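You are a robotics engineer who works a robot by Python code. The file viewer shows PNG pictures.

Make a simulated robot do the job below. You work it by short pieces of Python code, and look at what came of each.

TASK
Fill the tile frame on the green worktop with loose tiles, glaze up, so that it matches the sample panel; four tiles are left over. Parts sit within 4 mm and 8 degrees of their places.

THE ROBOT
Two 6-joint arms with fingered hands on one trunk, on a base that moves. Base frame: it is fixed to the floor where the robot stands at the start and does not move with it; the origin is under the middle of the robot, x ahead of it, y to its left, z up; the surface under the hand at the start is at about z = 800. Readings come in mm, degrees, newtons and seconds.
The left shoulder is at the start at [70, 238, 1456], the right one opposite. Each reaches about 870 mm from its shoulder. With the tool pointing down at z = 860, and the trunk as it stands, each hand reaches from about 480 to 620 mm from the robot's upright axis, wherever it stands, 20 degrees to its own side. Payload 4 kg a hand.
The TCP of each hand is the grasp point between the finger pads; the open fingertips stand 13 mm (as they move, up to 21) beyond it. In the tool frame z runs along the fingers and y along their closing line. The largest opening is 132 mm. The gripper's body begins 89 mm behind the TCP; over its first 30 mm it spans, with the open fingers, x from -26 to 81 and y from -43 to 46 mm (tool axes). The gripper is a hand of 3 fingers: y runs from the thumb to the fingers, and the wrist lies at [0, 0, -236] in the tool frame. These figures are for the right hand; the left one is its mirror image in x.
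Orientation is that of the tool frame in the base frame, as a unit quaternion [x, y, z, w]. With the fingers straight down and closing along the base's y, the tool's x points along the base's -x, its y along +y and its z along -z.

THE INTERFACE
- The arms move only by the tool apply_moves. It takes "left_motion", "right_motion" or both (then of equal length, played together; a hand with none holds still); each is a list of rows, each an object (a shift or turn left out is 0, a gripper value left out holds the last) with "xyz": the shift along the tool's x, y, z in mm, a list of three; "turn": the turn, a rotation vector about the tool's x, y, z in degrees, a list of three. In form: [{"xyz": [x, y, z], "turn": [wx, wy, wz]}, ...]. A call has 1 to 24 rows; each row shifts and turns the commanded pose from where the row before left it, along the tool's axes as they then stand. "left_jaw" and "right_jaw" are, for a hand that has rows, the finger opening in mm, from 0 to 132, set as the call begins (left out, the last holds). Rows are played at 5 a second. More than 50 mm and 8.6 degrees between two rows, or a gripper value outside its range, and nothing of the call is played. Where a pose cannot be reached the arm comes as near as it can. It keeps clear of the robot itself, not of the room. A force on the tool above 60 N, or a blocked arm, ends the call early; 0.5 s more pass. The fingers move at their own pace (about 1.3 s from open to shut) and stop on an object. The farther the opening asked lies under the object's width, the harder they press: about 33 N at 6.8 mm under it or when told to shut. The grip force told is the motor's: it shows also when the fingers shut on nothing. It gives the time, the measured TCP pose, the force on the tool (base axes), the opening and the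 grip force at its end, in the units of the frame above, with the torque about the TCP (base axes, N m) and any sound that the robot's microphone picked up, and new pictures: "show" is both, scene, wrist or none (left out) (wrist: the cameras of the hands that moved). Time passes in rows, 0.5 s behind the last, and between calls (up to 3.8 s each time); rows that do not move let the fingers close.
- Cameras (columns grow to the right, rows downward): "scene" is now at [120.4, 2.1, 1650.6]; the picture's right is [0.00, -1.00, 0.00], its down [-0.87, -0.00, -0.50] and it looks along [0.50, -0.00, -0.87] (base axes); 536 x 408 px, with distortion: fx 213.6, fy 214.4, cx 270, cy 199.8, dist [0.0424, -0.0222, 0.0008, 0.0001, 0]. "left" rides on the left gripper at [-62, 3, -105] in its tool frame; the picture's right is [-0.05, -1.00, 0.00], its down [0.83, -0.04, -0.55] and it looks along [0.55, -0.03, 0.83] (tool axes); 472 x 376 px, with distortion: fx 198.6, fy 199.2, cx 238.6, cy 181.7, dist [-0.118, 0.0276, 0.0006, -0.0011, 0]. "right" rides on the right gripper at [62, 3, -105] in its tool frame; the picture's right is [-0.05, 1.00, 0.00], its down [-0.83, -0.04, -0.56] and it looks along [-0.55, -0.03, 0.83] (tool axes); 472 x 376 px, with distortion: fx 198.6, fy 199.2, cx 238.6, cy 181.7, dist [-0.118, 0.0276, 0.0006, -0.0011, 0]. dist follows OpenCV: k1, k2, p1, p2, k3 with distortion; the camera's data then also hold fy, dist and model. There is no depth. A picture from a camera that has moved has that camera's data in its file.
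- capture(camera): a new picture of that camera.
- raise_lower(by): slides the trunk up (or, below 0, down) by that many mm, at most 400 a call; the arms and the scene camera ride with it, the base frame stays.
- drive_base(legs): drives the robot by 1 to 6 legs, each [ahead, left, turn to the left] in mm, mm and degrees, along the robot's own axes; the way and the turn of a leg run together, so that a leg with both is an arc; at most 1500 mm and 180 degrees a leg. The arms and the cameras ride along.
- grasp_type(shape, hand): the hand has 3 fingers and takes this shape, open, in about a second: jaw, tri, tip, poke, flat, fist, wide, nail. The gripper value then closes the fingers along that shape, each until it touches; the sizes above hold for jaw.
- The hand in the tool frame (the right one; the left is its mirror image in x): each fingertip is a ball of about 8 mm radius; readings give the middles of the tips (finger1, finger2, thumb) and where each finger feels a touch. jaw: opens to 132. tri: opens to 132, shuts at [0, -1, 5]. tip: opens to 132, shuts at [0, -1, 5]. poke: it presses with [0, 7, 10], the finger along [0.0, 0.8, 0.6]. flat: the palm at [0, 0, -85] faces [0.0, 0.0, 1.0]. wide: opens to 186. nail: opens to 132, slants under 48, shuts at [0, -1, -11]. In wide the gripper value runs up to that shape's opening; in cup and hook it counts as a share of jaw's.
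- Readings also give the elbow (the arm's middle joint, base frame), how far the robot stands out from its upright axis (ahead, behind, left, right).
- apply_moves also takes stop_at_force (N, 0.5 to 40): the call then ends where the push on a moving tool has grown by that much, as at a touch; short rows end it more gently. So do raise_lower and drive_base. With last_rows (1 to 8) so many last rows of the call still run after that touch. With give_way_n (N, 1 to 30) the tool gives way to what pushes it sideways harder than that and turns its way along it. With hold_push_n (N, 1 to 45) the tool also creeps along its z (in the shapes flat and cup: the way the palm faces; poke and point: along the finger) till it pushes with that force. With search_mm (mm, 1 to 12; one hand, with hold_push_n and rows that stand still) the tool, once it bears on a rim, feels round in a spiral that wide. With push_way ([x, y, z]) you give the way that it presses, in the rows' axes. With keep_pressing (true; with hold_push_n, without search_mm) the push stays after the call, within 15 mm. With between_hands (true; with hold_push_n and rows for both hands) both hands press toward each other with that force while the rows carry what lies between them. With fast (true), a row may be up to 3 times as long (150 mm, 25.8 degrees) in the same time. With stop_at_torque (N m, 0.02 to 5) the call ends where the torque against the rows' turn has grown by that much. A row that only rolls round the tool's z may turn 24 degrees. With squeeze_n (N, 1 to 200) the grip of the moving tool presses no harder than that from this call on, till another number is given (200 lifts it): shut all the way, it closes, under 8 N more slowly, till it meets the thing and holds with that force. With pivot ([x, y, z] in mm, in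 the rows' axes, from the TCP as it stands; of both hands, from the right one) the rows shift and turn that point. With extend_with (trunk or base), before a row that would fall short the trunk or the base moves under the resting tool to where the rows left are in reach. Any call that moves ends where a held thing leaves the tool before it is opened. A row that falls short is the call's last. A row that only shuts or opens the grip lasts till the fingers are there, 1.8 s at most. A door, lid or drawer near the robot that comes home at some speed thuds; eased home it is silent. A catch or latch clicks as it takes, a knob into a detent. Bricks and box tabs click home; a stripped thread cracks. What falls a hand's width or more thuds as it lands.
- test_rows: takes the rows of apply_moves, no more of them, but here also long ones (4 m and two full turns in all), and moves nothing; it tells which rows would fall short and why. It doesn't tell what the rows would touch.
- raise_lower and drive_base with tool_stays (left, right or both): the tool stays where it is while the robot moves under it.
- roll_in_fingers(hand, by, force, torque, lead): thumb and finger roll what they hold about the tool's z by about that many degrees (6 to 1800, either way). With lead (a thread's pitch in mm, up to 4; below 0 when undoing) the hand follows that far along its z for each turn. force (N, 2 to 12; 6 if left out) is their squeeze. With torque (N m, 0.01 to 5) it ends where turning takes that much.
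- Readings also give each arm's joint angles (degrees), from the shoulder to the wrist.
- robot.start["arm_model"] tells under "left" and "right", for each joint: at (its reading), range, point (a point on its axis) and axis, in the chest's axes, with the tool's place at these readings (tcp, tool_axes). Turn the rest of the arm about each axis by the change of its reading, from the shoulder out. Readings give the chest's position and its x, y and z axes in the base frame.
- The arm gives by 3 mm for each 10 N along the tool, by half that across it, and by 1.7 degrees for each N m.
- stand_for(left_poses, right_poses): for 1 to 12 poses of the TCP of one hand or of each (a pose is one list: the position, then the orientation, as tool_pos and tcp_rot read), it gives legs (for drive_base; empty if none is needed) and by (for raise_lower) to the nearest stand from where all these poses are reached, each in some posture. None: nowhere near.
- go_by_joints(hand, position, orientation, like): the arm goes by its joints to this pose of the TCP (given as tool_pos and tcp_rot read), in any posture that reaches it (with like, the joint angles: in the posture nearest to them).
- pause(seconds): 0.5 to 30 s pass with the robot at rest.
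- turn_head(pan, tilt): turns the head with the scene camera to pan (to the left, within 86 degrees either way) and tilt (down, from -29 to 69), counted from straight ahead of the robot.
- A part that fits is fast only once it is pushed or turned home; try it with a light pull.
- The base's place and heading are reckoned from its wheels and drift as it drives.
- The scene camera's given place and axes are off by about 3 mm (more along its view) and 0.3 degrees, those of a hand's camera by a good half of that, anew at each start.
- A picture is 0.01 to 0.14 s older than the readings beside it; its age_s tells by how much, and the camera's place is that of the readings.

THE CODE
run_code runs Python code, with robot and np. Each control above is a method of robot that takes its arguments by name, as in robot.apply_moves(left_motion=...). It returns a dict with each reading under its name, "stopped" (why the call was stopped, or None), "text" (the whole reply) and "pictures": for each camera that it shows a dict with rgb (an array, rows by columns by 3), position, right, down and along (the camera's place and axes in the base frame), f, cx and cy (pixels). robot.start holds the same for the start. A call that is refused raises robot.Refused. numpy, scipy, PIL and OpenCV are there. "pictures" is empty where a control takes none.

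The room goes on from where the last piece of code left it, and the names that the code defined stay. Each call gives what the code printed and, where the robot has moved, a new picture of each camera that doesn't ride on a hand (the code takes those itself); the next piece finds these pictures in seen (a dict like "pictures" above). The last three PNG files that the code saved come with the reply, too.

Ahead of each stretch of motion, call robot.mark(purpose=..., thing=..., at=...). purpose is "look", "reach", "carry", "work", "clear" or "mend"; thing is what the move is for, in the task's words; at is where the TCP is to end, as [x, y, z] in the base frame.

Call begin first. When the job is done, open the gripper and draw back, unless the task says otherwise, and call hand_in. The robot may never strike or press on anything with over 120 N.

Request:
begin()

```text
The code runs in /workdir/runs/start0.
clock: 0.0
left_tool_pos: [345.4, 511.7, 1002.6]
left_tcp_rot: [0.001, 1.0, -0.001, -0.001]
left_contact_force: [0.4, 0.3, -0.1]
left_moment: [0.01, 0.01, 0.0]
left_gripper_width: 131.8
left_gripper_force: 0.1
left_shape: jaw
left_fingertips: [[-12.3, 73.9, 6.1], [12.3, 74.1, 5.2], [-0.6, -74.8, 4.3]]
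left_joint angles: [-30.0, 80.1, 0.0, 103.3, 73.0, -63.0, 104.6]
left_elbow: [68.2, 555.3, 1393.4]
right_tool_pos: [574.8, -228.6, 1077.8]
right_tcp_rot: [0.0, 1.0, -0.001, 0.0]
right_contact_force: [0.5, 1.2, -0.2]
right_moment: [0.0, 0.0, 0.01]
right_gripper_width: 132.1
right_gripper_force: 0.1
right_shape: jaw
right_fingertips: [[11.7, 74.6, 4.5], [-12.3, 74.1, 5.3], [0.0, -75.4, 3.8]]
right_joint angles: [34.2, -1.2, 0.0, 81.1, -1.1, -115.3, -89.8]
right_elbow: [272.4, -229.1, 1206.8]
trunk travel left (down, up): [-901.0, 39.0]
robot x, y, heading: [0.3, 2.9, 0.1]
stands out: [615.0, 235.0, 620.0, 314.0]
chest position: [3.6, 1.6, 1455.4]
chest axes: [[1.0, 0.0, -0.0023], [0.0, 1.0, -0.0012], [0.0023, 0.0012, 1.0]]
head pan, tilt: [0.1, 60.0]
at 0 s; pictures: scene
```

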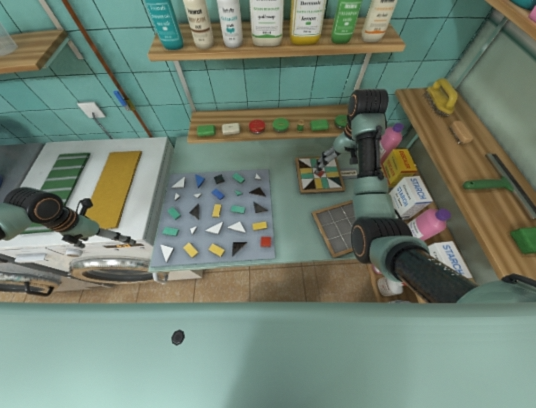

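```python
import cv2, json
from PIL import Image
print({k:(v if k not in('pictures','text') else None) for k,v in robot.start.items()})
P={}
for c in ['scene','left','right']:
    r=robot.capture(camera=c)
    p=r['pictures'][c]; P[c]=p
    print(c,{k:v for k,v in p.items() if k!='rgb'})
    im=Image.fromarray(p['rgb']); im.resize((im.width*3,im.height*3),Image.LANCZOS).save(c+'0.png')
```

```text
{'stopped': None, 'text': None, 'clock': 0.0, 'left_tool_pos': [345.4, 511.7, 1002.6], 'left_tcp_rot': [0.001, 1.0, -0.001, -0.001], 'left_contact_force': [0.4, 0.3, -0.1], 'left_moment': [0.01, 0.01, 0.0], 'left_gripper_width': 131.8, 'left_gripper_force': 0.1, 'left_shape': 'jaw', 'left_fingertips': [[-12.3, 73.9, 6.1], [12.3, 74.1, 5.2], [-0.6, -74.8, 4.3]], 'left_joint angles': [-30.0, 80.1, 0.0, 103.3, 73.0, -63.0, 104.6], 'left_elbow': [68.2, 555.3, 1393.4], 'right_tool_pos': [574.8, -228.6, 1077.8], 'right_tcp_rot': [0.0, 1.0, -0.001, 0.0], 'right_contact_force': [0.5, 1.2, -0.2], 'right_moment': [0.0, 0.0, 0.01], 'right_gripper_width': 132.1, 'right_gripper_force': 0.1, 'right_shape': 'jaw', 'right_fingertips': [[11.7, 74.6, 4.5], [-12.3, 74.1, 5.3], [0.0, -75.4, 3.8]], 'right_joint angles': [34.2, -1.2, 0.0, 81.1, -1.1, -115.3, -89.8], 'right_elbow': [272.4, -229.1, 1206.8], 'trunk travel left (down, up)': [-901.0, 39.0], 'robot x, y, heading': [0.3, 2.9, 0.1], 'stands out': [615.0, 235.0, 620.0, 314.0], 'chest position': [3.6, 1.6, 1455.4], 'chest axes': [[1.0, 0.0, -0.0023], [0.0, 1.0, -0.0012], [0.0023, 0.0012, 1.0]], 'head pan, tilt': [0.1, 60.0], 'pictures': None, 'arm_model': {'left': {'at': [-30.01, 80.05, 0.0, 103.25, 73.04, -63.03, 104.62], 'range': [[-66.0, 170.0], [-23.0, 147.0], [0.0, 0.0], [2.0, 144.0], [-164.0, 164.0], [-115.0, 115.0], [-172.0, 172.0]],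 'point': [[66.7, 166.1, 0.8], [66.7, 235.9, 0.9], [58.4, 330.7, -13.4], [65.1, 551.7, -61.7], [155.7, 557.7, -114.9], [341.0, 509.4, -211.6], [341.2, 509.4, -266.6]], 'axis': [[0.0, -1.0, -0.0012], [0.8671, 0.0006, -0.4982], [0.0, 0.0, 0.0], [-0.4907, -0.1717, -0.8542], [-0.8637, 0.2252, 0.4509], [-0.2531, -0.9674, -0.0016], [-0.0034, -0.0008, 1.0]], 'slides': [False, False, False, False, False, False, False], 'tcp': [341.8, 509.6, -448.0], 'tool_axes': [[-1.0, 0.0007, -0.0034], [0.0007, 1.0, 0.0008], [0.0034, 0.0008, -1.0]]}, 'right': {'at': [34.21, -1.2, 0.0, 81.14, -1.09, -115.29, -89.79], 'range': [[-66.0, 170.0], [-23.0, 147.0], [0.0, 0.0], [2.0, 144.0], [-164.0, 164.0], [-115.0, 115.0], [-172.0, 172.0]], 'point': [[66.7, -169.6, 0.4], [66.7, -239.4, 0.3], [120.9, -237.3, -79.1], [272.2, -232.4, -247.4], [376.2, -231.4, -231.0], [569.8, -230.9, -138.7], [570.0, -230.8, -193.7]], 'axis': [[0.0, -1.0, -0.0012], [-0.8257, 0.0007, -0.5641], [0.0, 0.0, 0.0], [0.0119, -0.9998, -0.0186], [0.9027, 0.0027, 0.4302], [0.0037, -1.0, -0.0014], [0.0034, 0.0014, -1.0]], 'slides': [False, False, False, False, False, False, False], 'tcp': [570.6, -230.5, -375.0], 'tool_axes': [[-1.0, 0.0, -0.0034], [0.0, 1.0, 0.0014], [0.0034, 0.0014, -1.0]]}}}
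scene {'position': array([ 120.4,    2.1, 1650.6]), 'right': array([ 0.0011, -1.    ,  0.0012]), 'down': array([-0.867 , -0.0016, -0.4983]), 'along': array([ 4.983e-01, -5.000e-04, -8.670e-01]), 'f': 213.6, 'cx': 270.0, 'cy': 199.8, 'fy': 214.4, 'dist': array([ 0.0424, -0.0222,  0.0008,  0.0001,  0.    ]), 'model': 'radial', 'age_s': 0.035}
left {'position': array([ 407.5,  515.5, 1109.4]), 'right': array([ 0.0509, -0.9987,  0.0015]), 'down': array([-0.8295, -0.0415,  0.5569]), 'along': array([-0.5561, -0.0296, -0.8305]), 'f': 198.6, 'cx': 238.6, 'cy': 181.7, 'fy': 199.2, 'dist': array([-0.118 ,  0.0276,  0.0006, -0.0011,  0.    ]), 'model': 'radial', 'age_s': 0.017}
right {'position': array([ 514.1, -224.2, 1182.9]), 'right': array([5.170e-02, 9.986e-01, 6.000e-04]), 'down': array([ 0.8307, -0.0433,  0.5551]), 'along': array([ 0.5543, -0.0282, -0.8318]), 'f': 198.6, 'cx': 238.6, 'cy': 181.7, 'fy': 199.2, 'dist': array([-0.118 ,  0.0276,  0.0006, -0.0011,  0.    ]), 'model': 'radial', 'age_s': 0.024}
at 0 s; pictures: scene0.png, left0.png, right0.png
```

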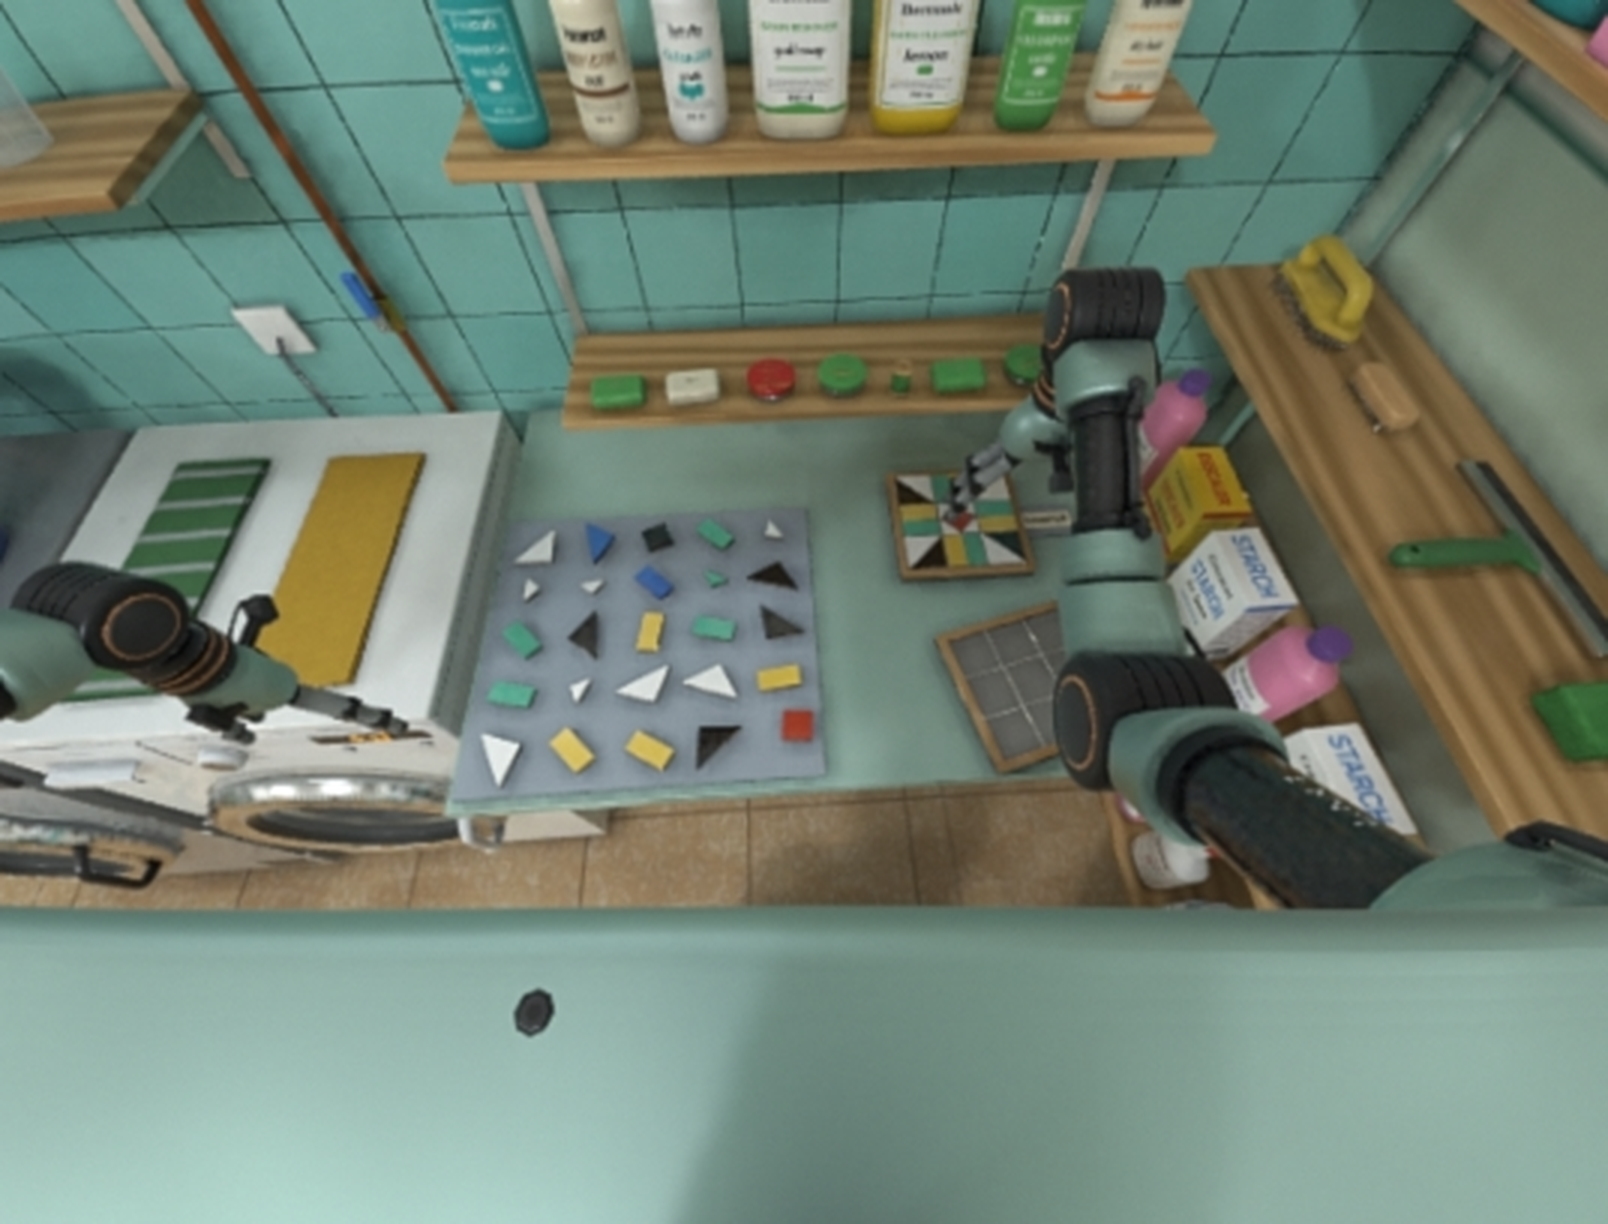

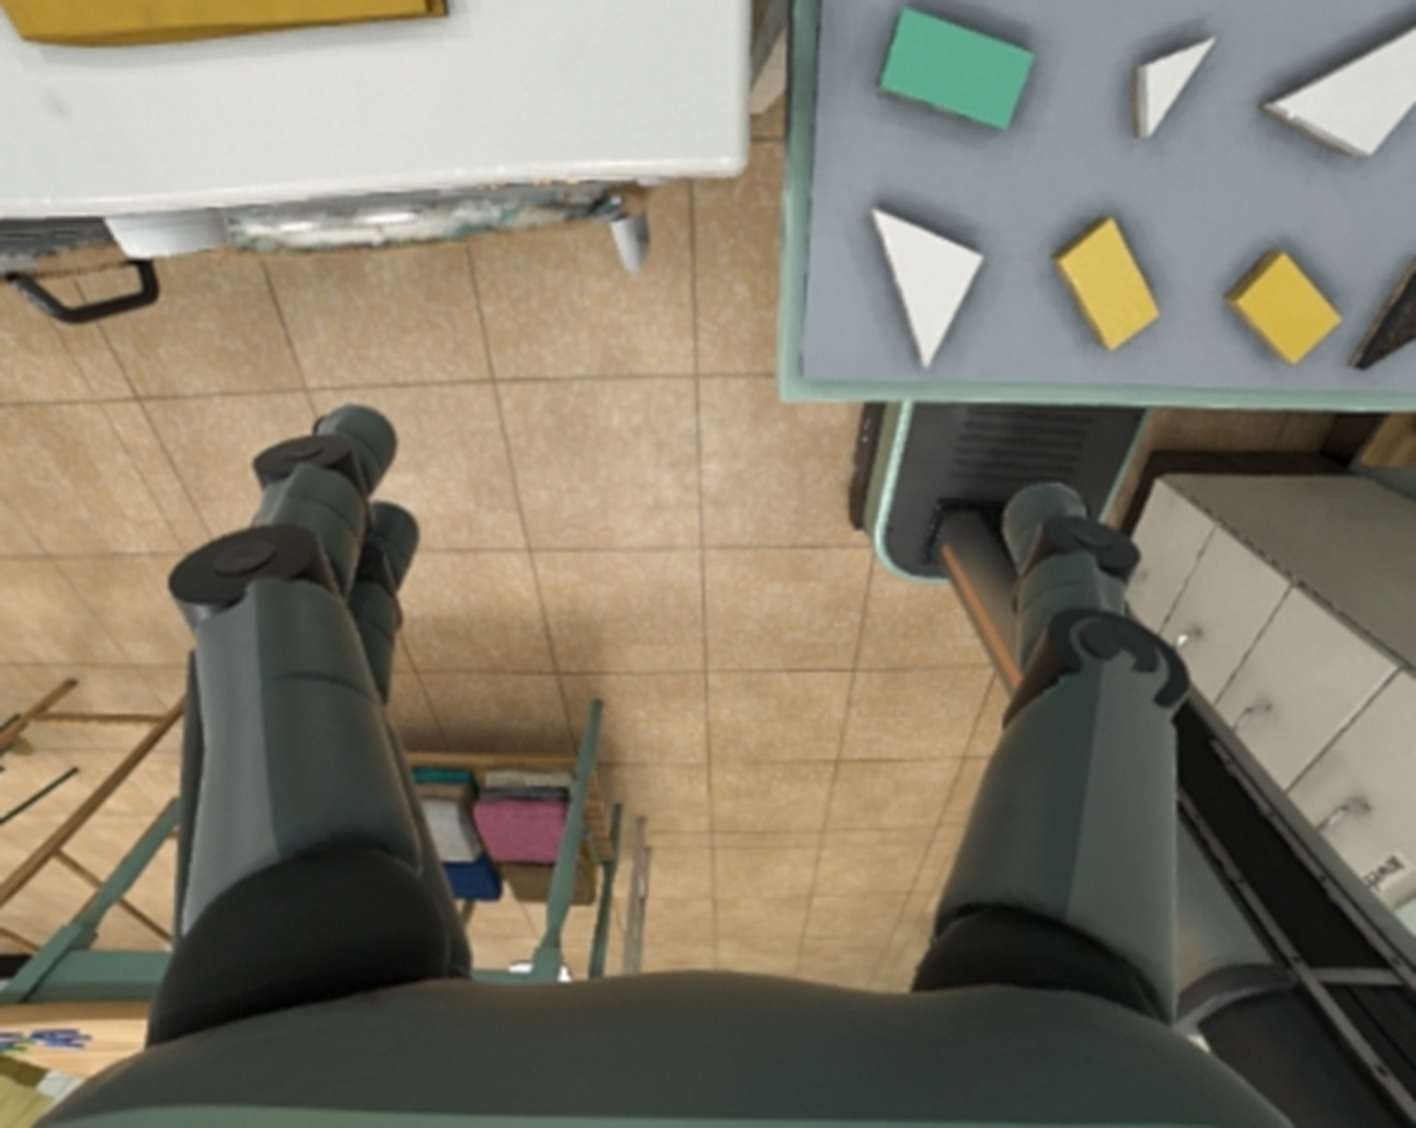

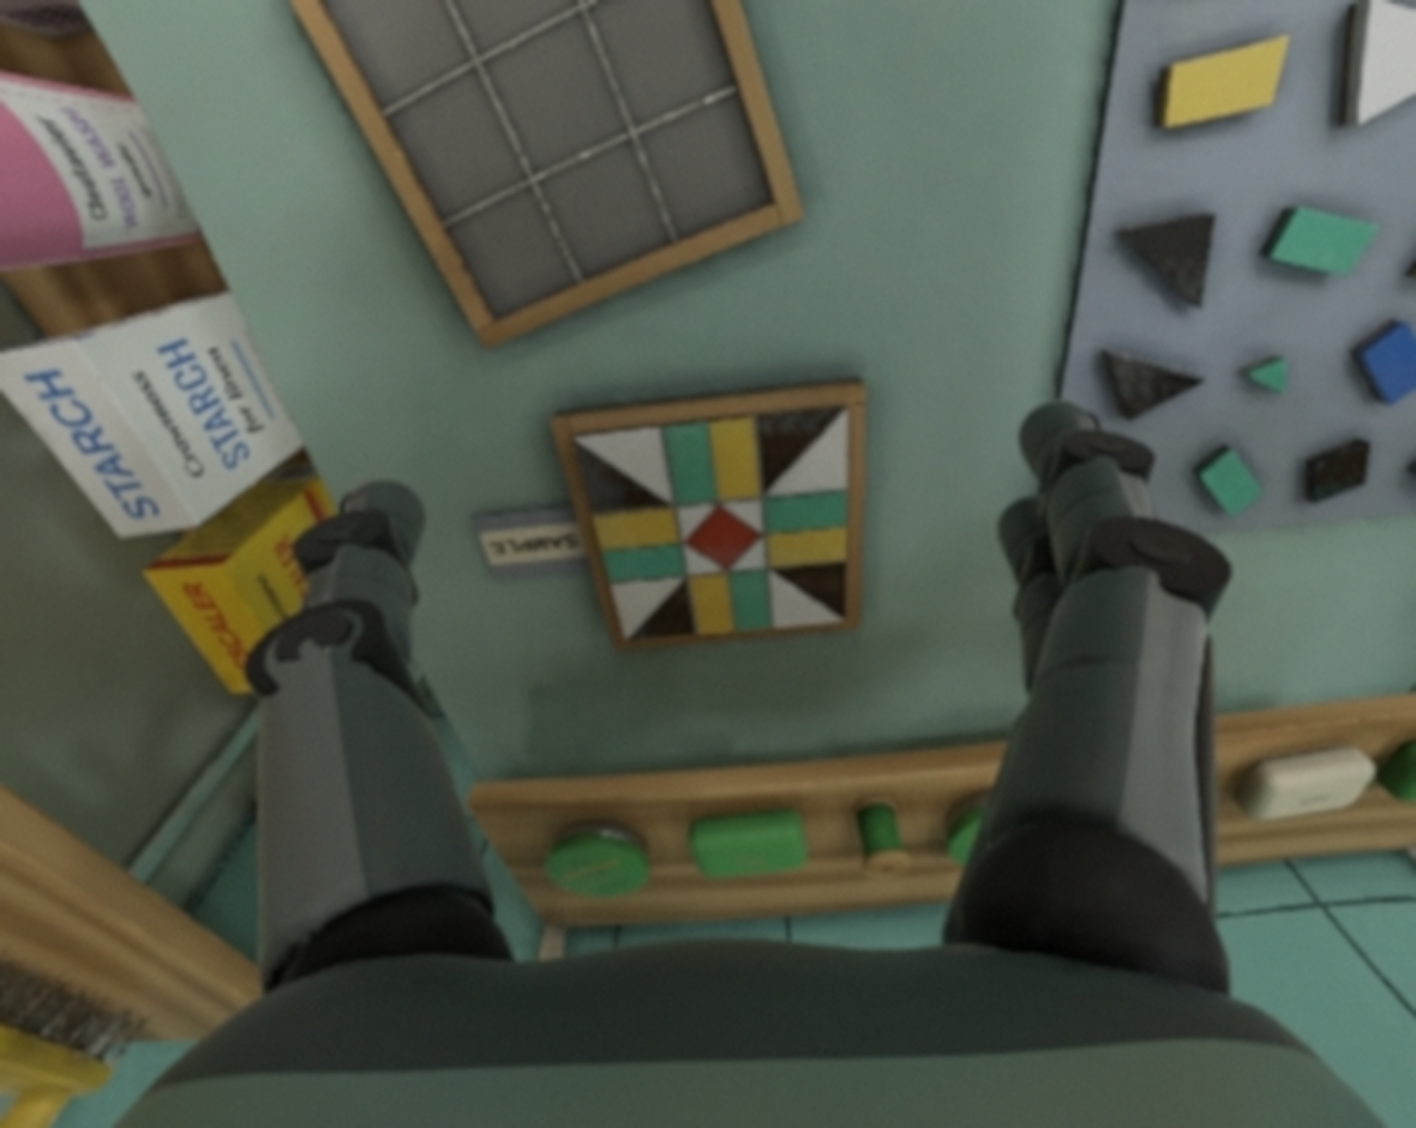

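```python
from scipy.spatial.transform import Rotation as Rot
from scipy.optimize import least_squares
from PIL import ImageDraw
def proj(p,X):
    X=np.asarray(X,float); sh=X.shape[:-1]; X=X.reshape(-1,3)-p['position']
    z=X@p['along']; x=X@p['right']/z; y=X@p['down']/z
    k1,k2,p1,p2,k3=p['dist']; r2=x*x+y*y; g=1+k1*r2+k2*r2*r2+k3*r2**3
    xd=x*g+2*p1*x*y+p2*(r2+2*x*x); yd=y*g+p1*(r2+2*y*y)+2*p2*x*y
    uv=np.stack([p['f']*xd+p['cx'],p['fy']*yd+p['cy']],-1)
    uv[(z<=0)|(r2>4.0)]=-1000
    return uv.reshape(sh+(2,))
def ray(p,uv):
    uv=np.asarray(uv,float).reshape(-1,2)
    xd=(uv[:,0]-p['cx'])/p['f']; yd=(uv[:,1]-p['cy'])/p['fy']; x=xd.copy(); y=yd.copy()
    k1,k2,p1,p2,k3=p['dist']
    for i in range(60):
        r2=x*x+y*y; g=1+k1*r2+k2*r2*r2
        x=(xd-(2*p1*x*y+p2*(r2+2*x*x)))/g; y=(yd-(p1*(r2+2*y*y)+2*p2*x*y))/g
    return x[:,None]*p['right']+y[:,None]*p['down']+p['along']
def back(p,uv,z):
    d=ray(p,uv); t=(z-p['position'][2])/d[:,2]
    return p['position']+d*t[:,None]
def top(p,xr,yr,z,s=4,grid=20,gain=1.0,name=None):
    # up = +x, left = +y
    xs=xr[1]-(np.arange(int((xr[1]-xr[0])*s))+.5)/s; ys=yr[1]-(np.arange(int((yr[1]-yr[0])*s))+.5)/s
    X,Y=np.meshgrid(xs,ys,indexing='ij'); uv=proj(p,np.stack([X,Y,np.full_like(X,z)],-1)).astype(np.float32)
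    im=cv2.remap(p['rgb'],uv[...,0],uv[...,1],cv2.INTER_CUBIC)
    im=np.clip(im.astype(float)*gain,0,255).astype(np.uint8)
    I=Image.fromarray(im); d=ImageDraw.Draw(I)
    if grid:
        for x in range(int(np.ceil(xr[0]/grid))*grid,int(xr[1])+1,grid):
            v=(xr[1]-x)*s; d.line([(0,v),(8,v)],fill='red'); d.text((10,v-5),str(x),fill='red')
            for y in range(int(np.ceil(yr[0]/grid))*grid,int(yr[1])+1,grid):
                u=(yr[1]-y)*s; d.line([(u-2,v),(u+2,v)],fill='red'); d.line([(u,v-2),(u,v+2)],fill='red')
        for y in range(int(np.ceil(yr[0]/grid))*grid,int(yr[1])+1,grid):
            u=(yr[1]-y)*s; d.line([(u,0),(u,8)],fill='red'); d.text((u-10,10),str(y),fill='red')
    if name: I.save(name)
    return I
A={}
for c in ['scene','left','right']:
    ims=[robot.capture(camera=c)['pictures'][c] for i in range(8)]
    q=dict(ims[-1]); st=np.stack([i['rgb'] for i in ims]).astype(float); print(c,st.std(0).mean(), np.std([i['position'] for i in ims],0))
    q['rgb']=np.round(st.mean(0)).astype(np.uint8); A[c]=q
top(A['scene'],(280,780),(-480,460),808,s=1.7,grid=50,name='a.png')
top(A['right'],(340,760),(-440,100),808,s=2.8,grid=20,gain=1.4,name='b.png')
top(A['left'],(300,520),(100,460),808,s=4,grid=20,name='c.png')
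```

```text
scene 0.6942578154350428 [1.42108547e-14 0.00000000e+00 2.27373675e-13]
left 5.397291980344017 [0.00000000e+00 0.00000000e+00 2.27373675e-13]
right 4.818447081770125 [0.00000000e+00 2.84217094e-14 2.27373675e-13]
at 0 s; pictures: a.png, b.png, c.png
```

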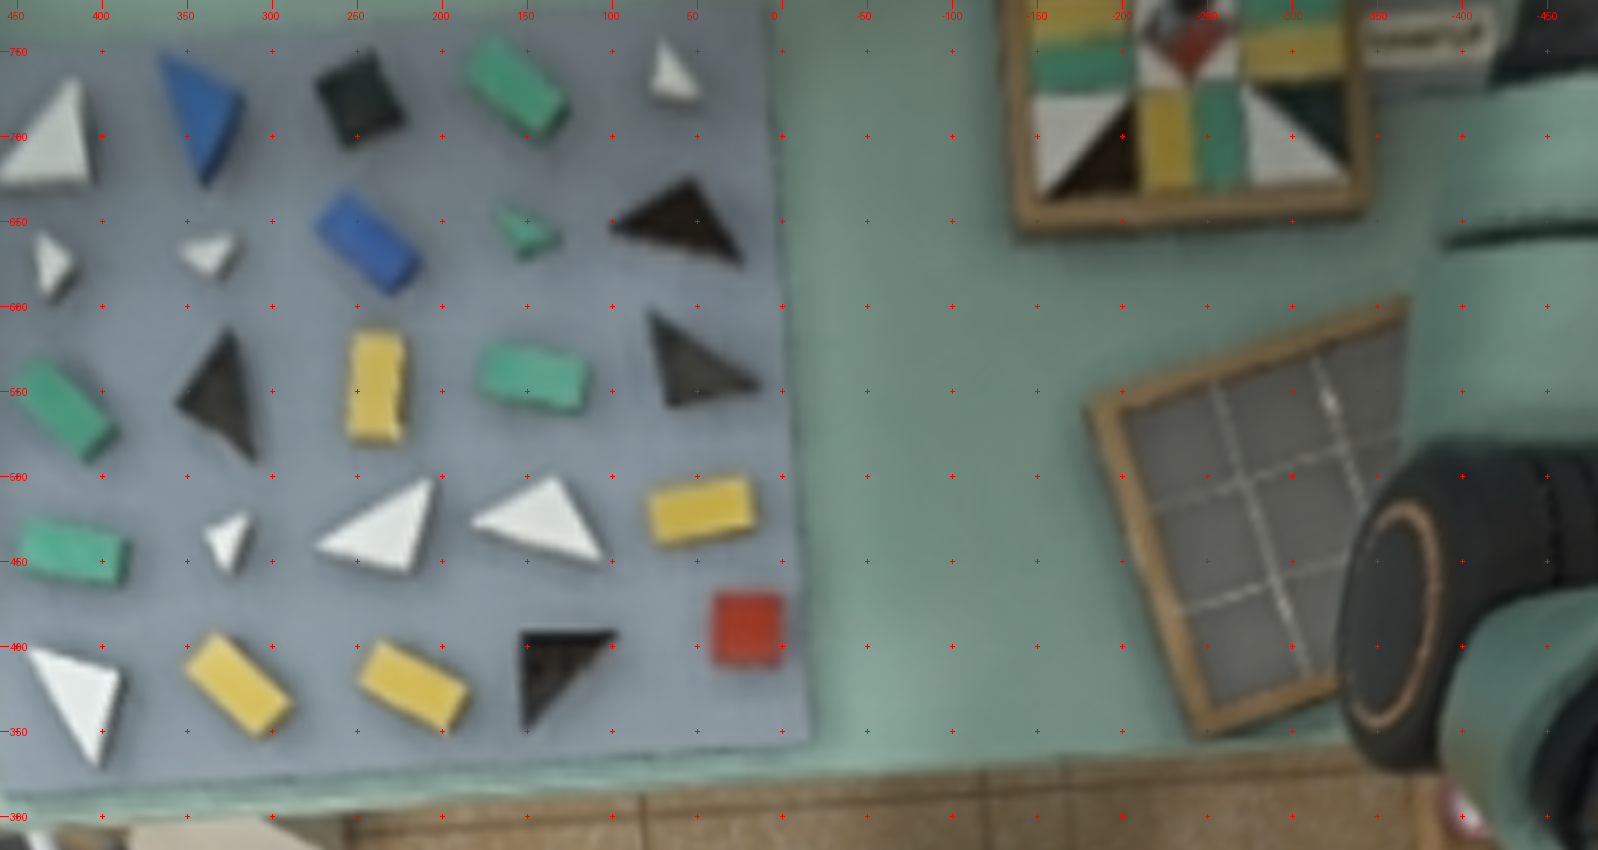

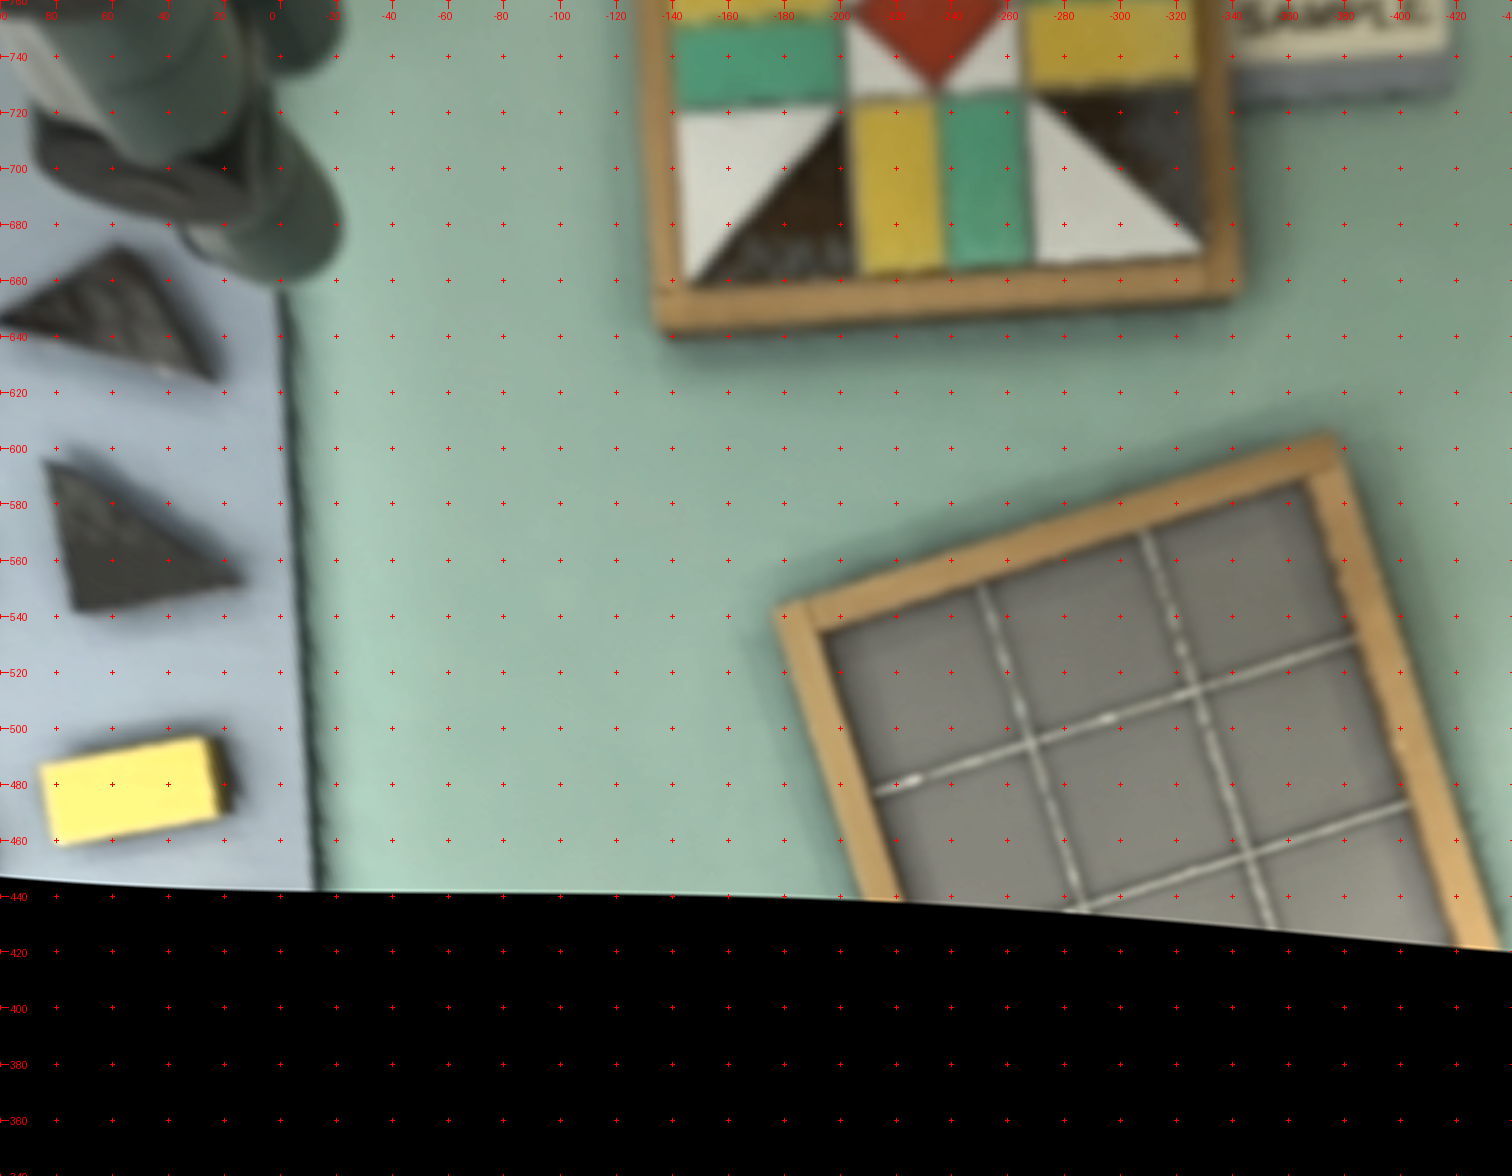

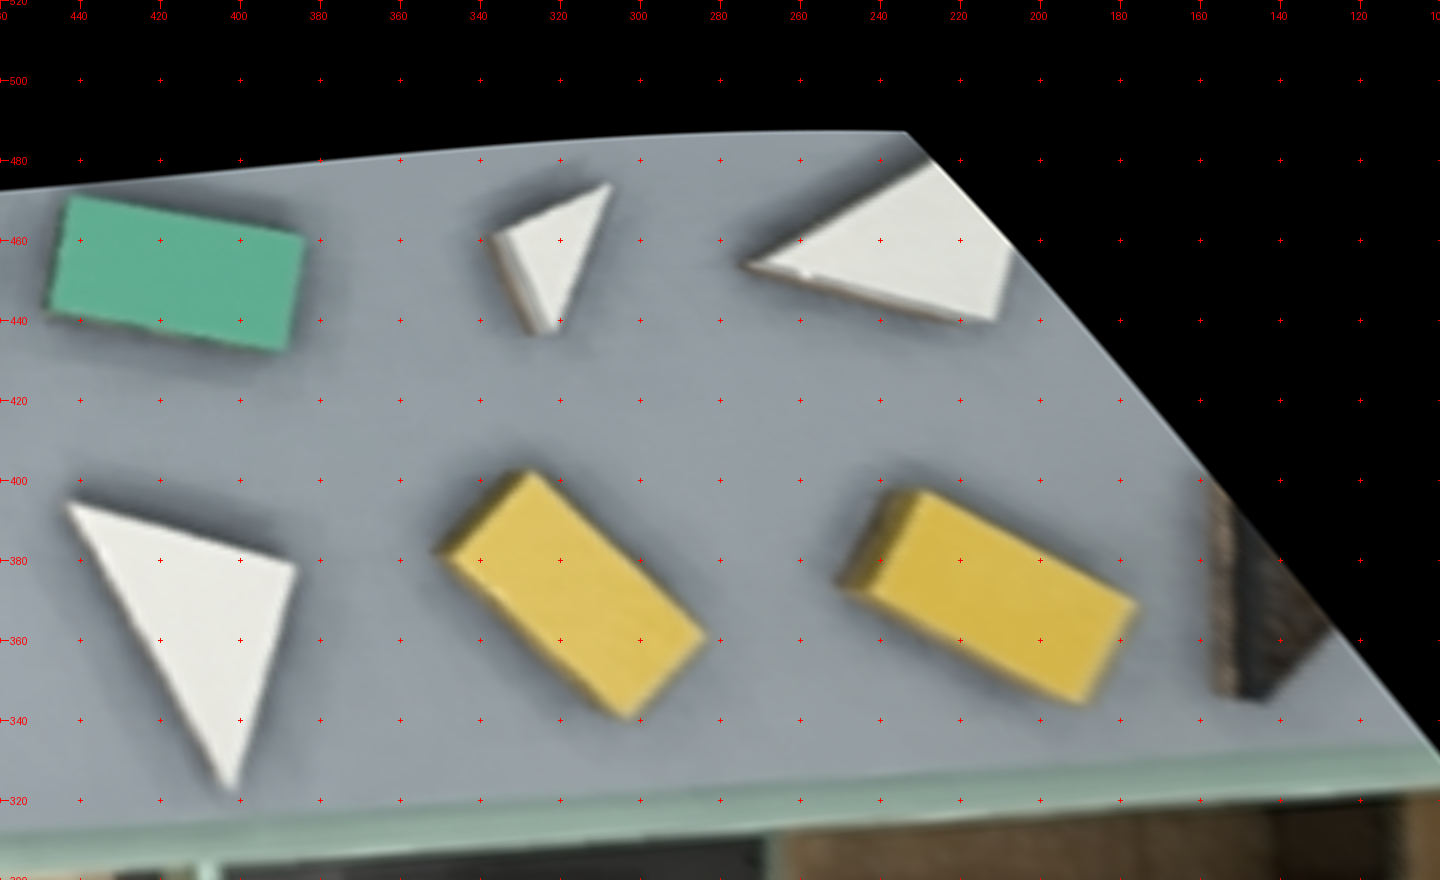

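```python
for c in ['scene','left','right']:
    ims=[robot.capture(camera=c)['pictures'][c] for i in range(24)]
    q=dict(ims[-1]); st=np.stack([i['rgb'] for i in ims]).astype(float)
    q['rgb']=np.round(st.mean(0)).astype(np.uint8); A[c]=q
top(A['scene'],(280,800),(-40,500),812,s=2.5,grid=20,name='a.png')
top(A['right'],(620,880),(-430,-110),812,s=4.5,grid=20,gain=1.6,name='b.png')
top(A['right'],(430,800),(-40,330),812,s=3.5,grid=20,gain=1.3,name='c.png')
```

```text
at 0 s; pictures: a.png, b.png, c.png
```

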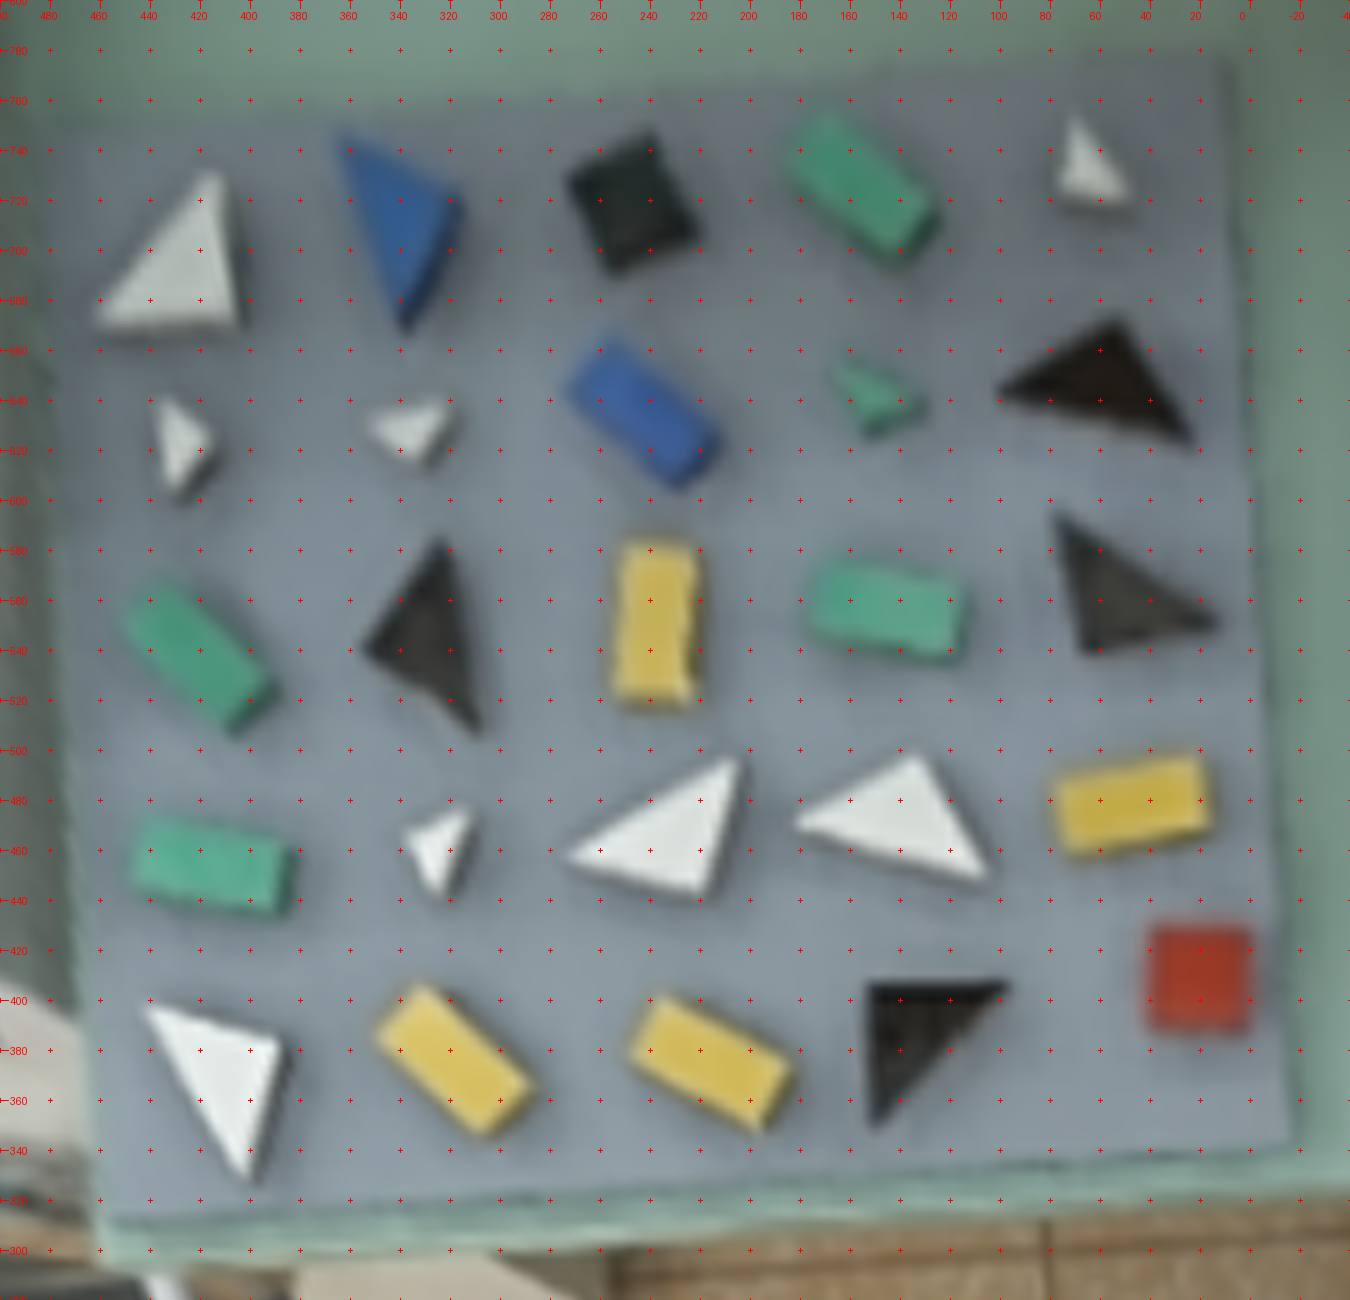

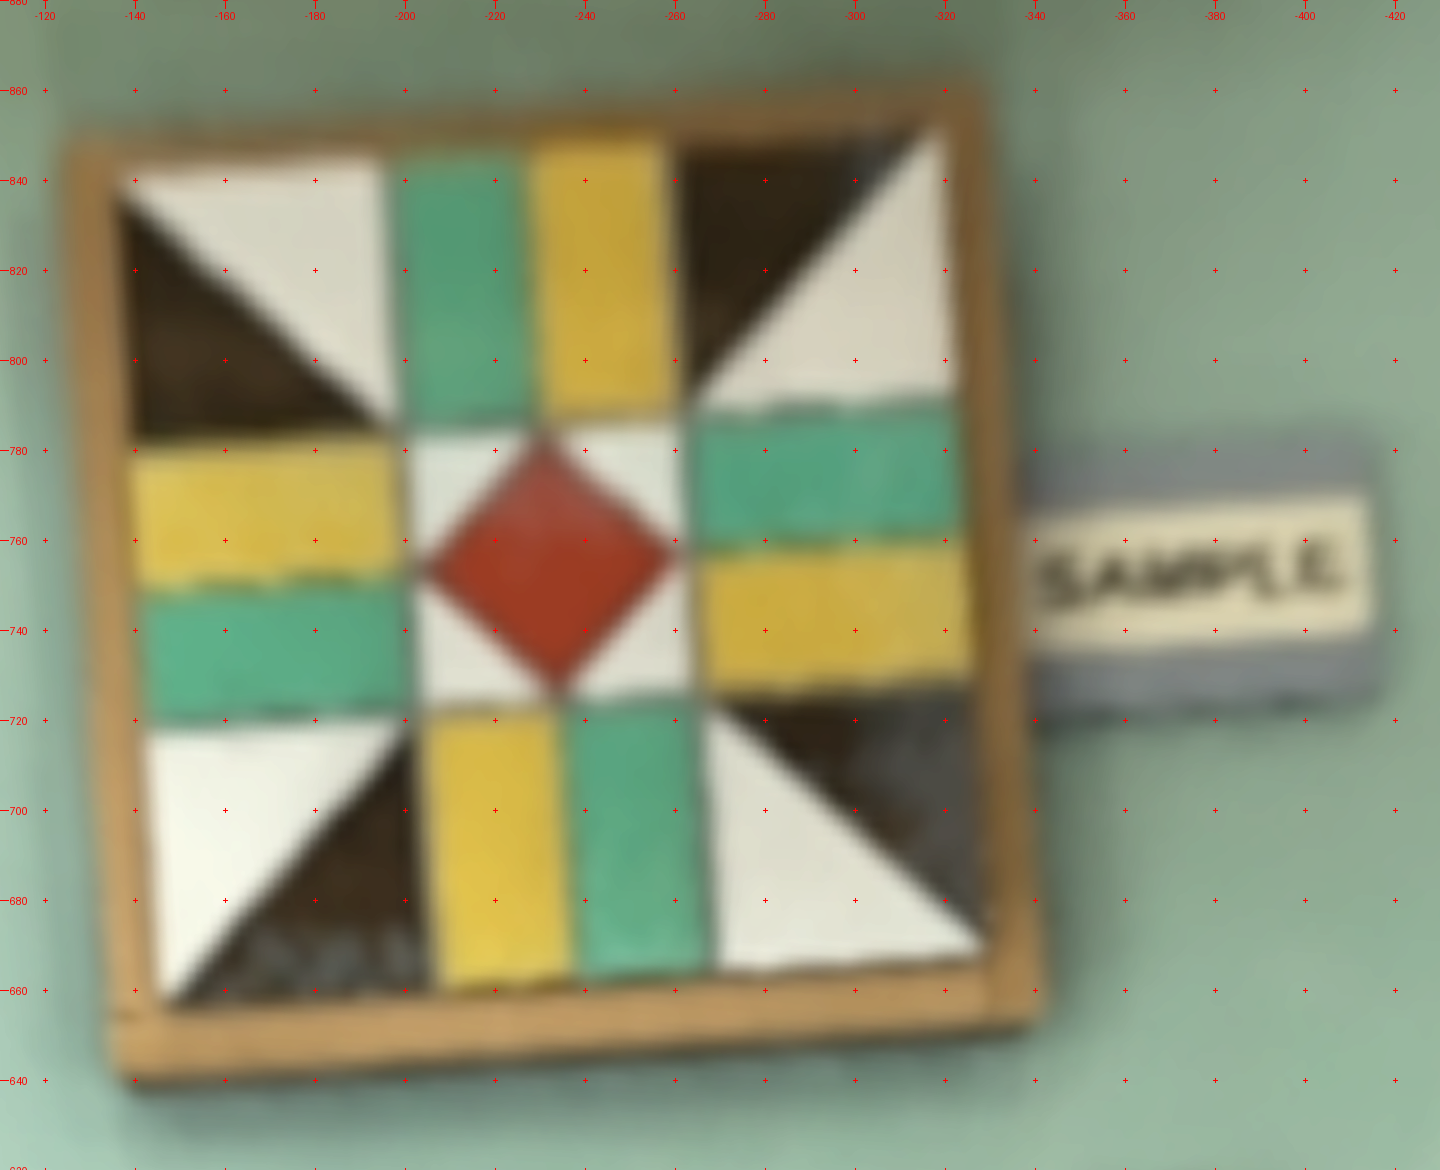

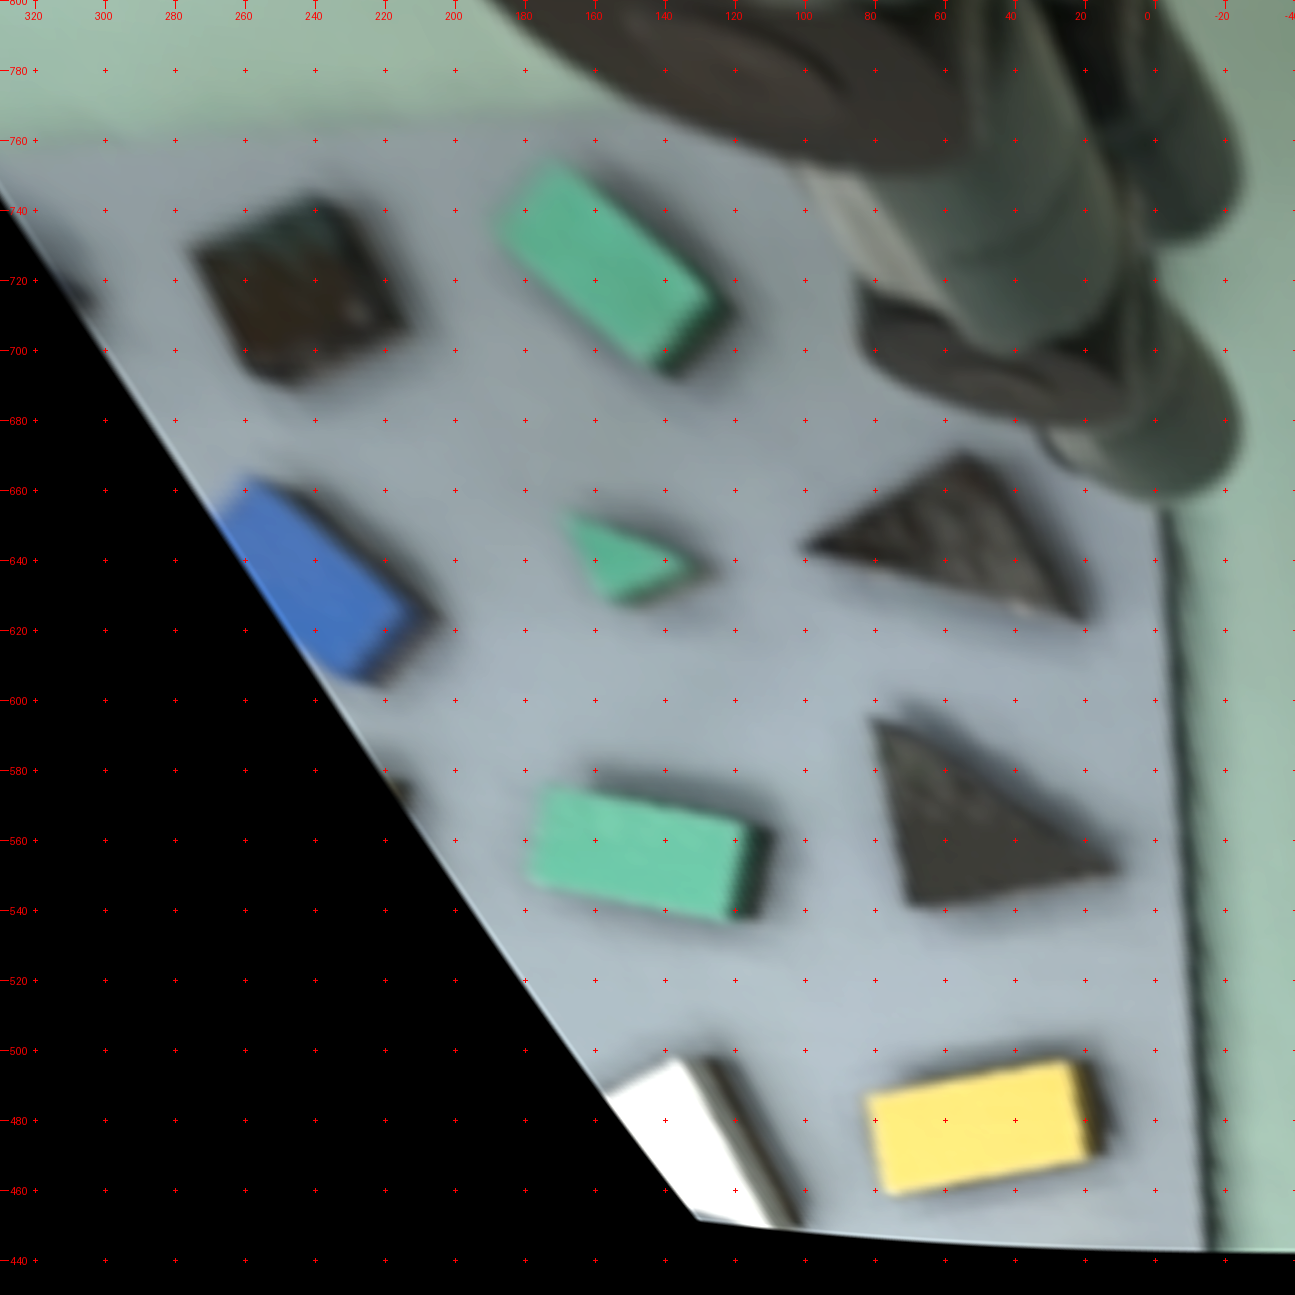

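```python
import time
AM=robot.start['arm_model']
def fk(hand,q,full=False):
    m=AM[hand]; R=np.eye(3); t=np.zeros(3); pts=[]; axs=[]
    for i in range(7):
        p=np.array(m['point'][i]); a=np.array(m['axis'][i])
        pts.append(R@p+t)
        if i==2: axs.append(np.zeros(3)); continue
        a=a/np.linalg.norm(a); axs.append(R@a)
        Ri=Rot.from_rotvec(a*np.radians(q[i]-m['at'][i])).as_matrix()
        t=R@(p-Ri@p)+t; R=R@Ri
    T=R@np.array(m['tcp'])+t; RR=R@np.array(m['tool_axes']).T
    return (T,RR,pts,axs) if full else (T,RR)
for h in ['left','right']:
    T,RR,pts,axs=fk(h,[0]*7,True); print(h,T.round(1),RR.round(2)); print(np.round(pts,1)); print(np.round(axs,3))
def quat_yaw(a):
    return (Rot.from_euler('z',a,degrees=True)*Rot.from_quat([0,1,0,0])).as_quat()
def pose(x,y,z,a): return [x,y,z]+list(map(float,quat_yaw(a)))
pts_=[(700,420),(370,410),(730,65),(410,20),(540,-210),(590,-370),(420,-410),(370,-260)]
for kw in ['left_poses','right_poses']:
    try: print(kw,robot.stand_for(**{kw:[pose(x,y,815,0) for x,y in pts_]})['text'])
    except Exception as e: print(e)
```

```text
left [  68.9  237.  -871.5] [[-0.  1.  0.]
 [ 1.  0.  0.]
 [ 0.  0. -1.]]
[[  66.7  166.1    0.8]
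 [  66.7  235.9    0.9]
 [  66.9  236.   -95.3]
 [  97.4  236.3 -319.6]
 [  67.7  236.4 -420.5]
 [  68.2  236.7 -635.1]
 [  68.4  236.8 -690.1]]
[[ 0.    -1.    -0.001]
 [ 1.    -0.     0.002]
 [ 0.     0.     0.   ]
 [-0.    -1.    -0.001]
 [-0.002 -0.001  1.   ]
 [-0.    -1.    -0.001]
 [-0.002 -0.001  1.   ]]
right [  68.8 -238.3 -871.9] [[-0.  1.  0.]
 [ 1.  0.  0.]
 [ 0.  0. -1.]]
[[ 6.670e+01 -1.696e+02  4.000e-01]
 [ 6.670e+01 -2.394e+02  3.000e-01]
 [ 6.690e+01 -2.393e+02 -9.590e+01]
 [ 9.740e+01 -2.390e+02 -3.202e+02]
 [ 6.760e+01 -2.388e+02 -4.212e+02]
 [ 6.820e+01 -2.386e+02 -6.356e+02]
 [ 6.830e+01 -2.385e+02 -6.906e+02]]
[[ 0.    -1.    -0.001]
 [-1.     0.    -0.002]
 [ 0.     0.     0.   ]
 [ 0.    -1.    -0.001]
 [ 0.002  0.001 -1.   ]
 [ 0.    -1.    -0.001]
 [ 0.002  0.001 -1.   ]]
left_poses legs: None
by: None
right_poses legs: None
by: None
at 0 s; pictures: scene
```

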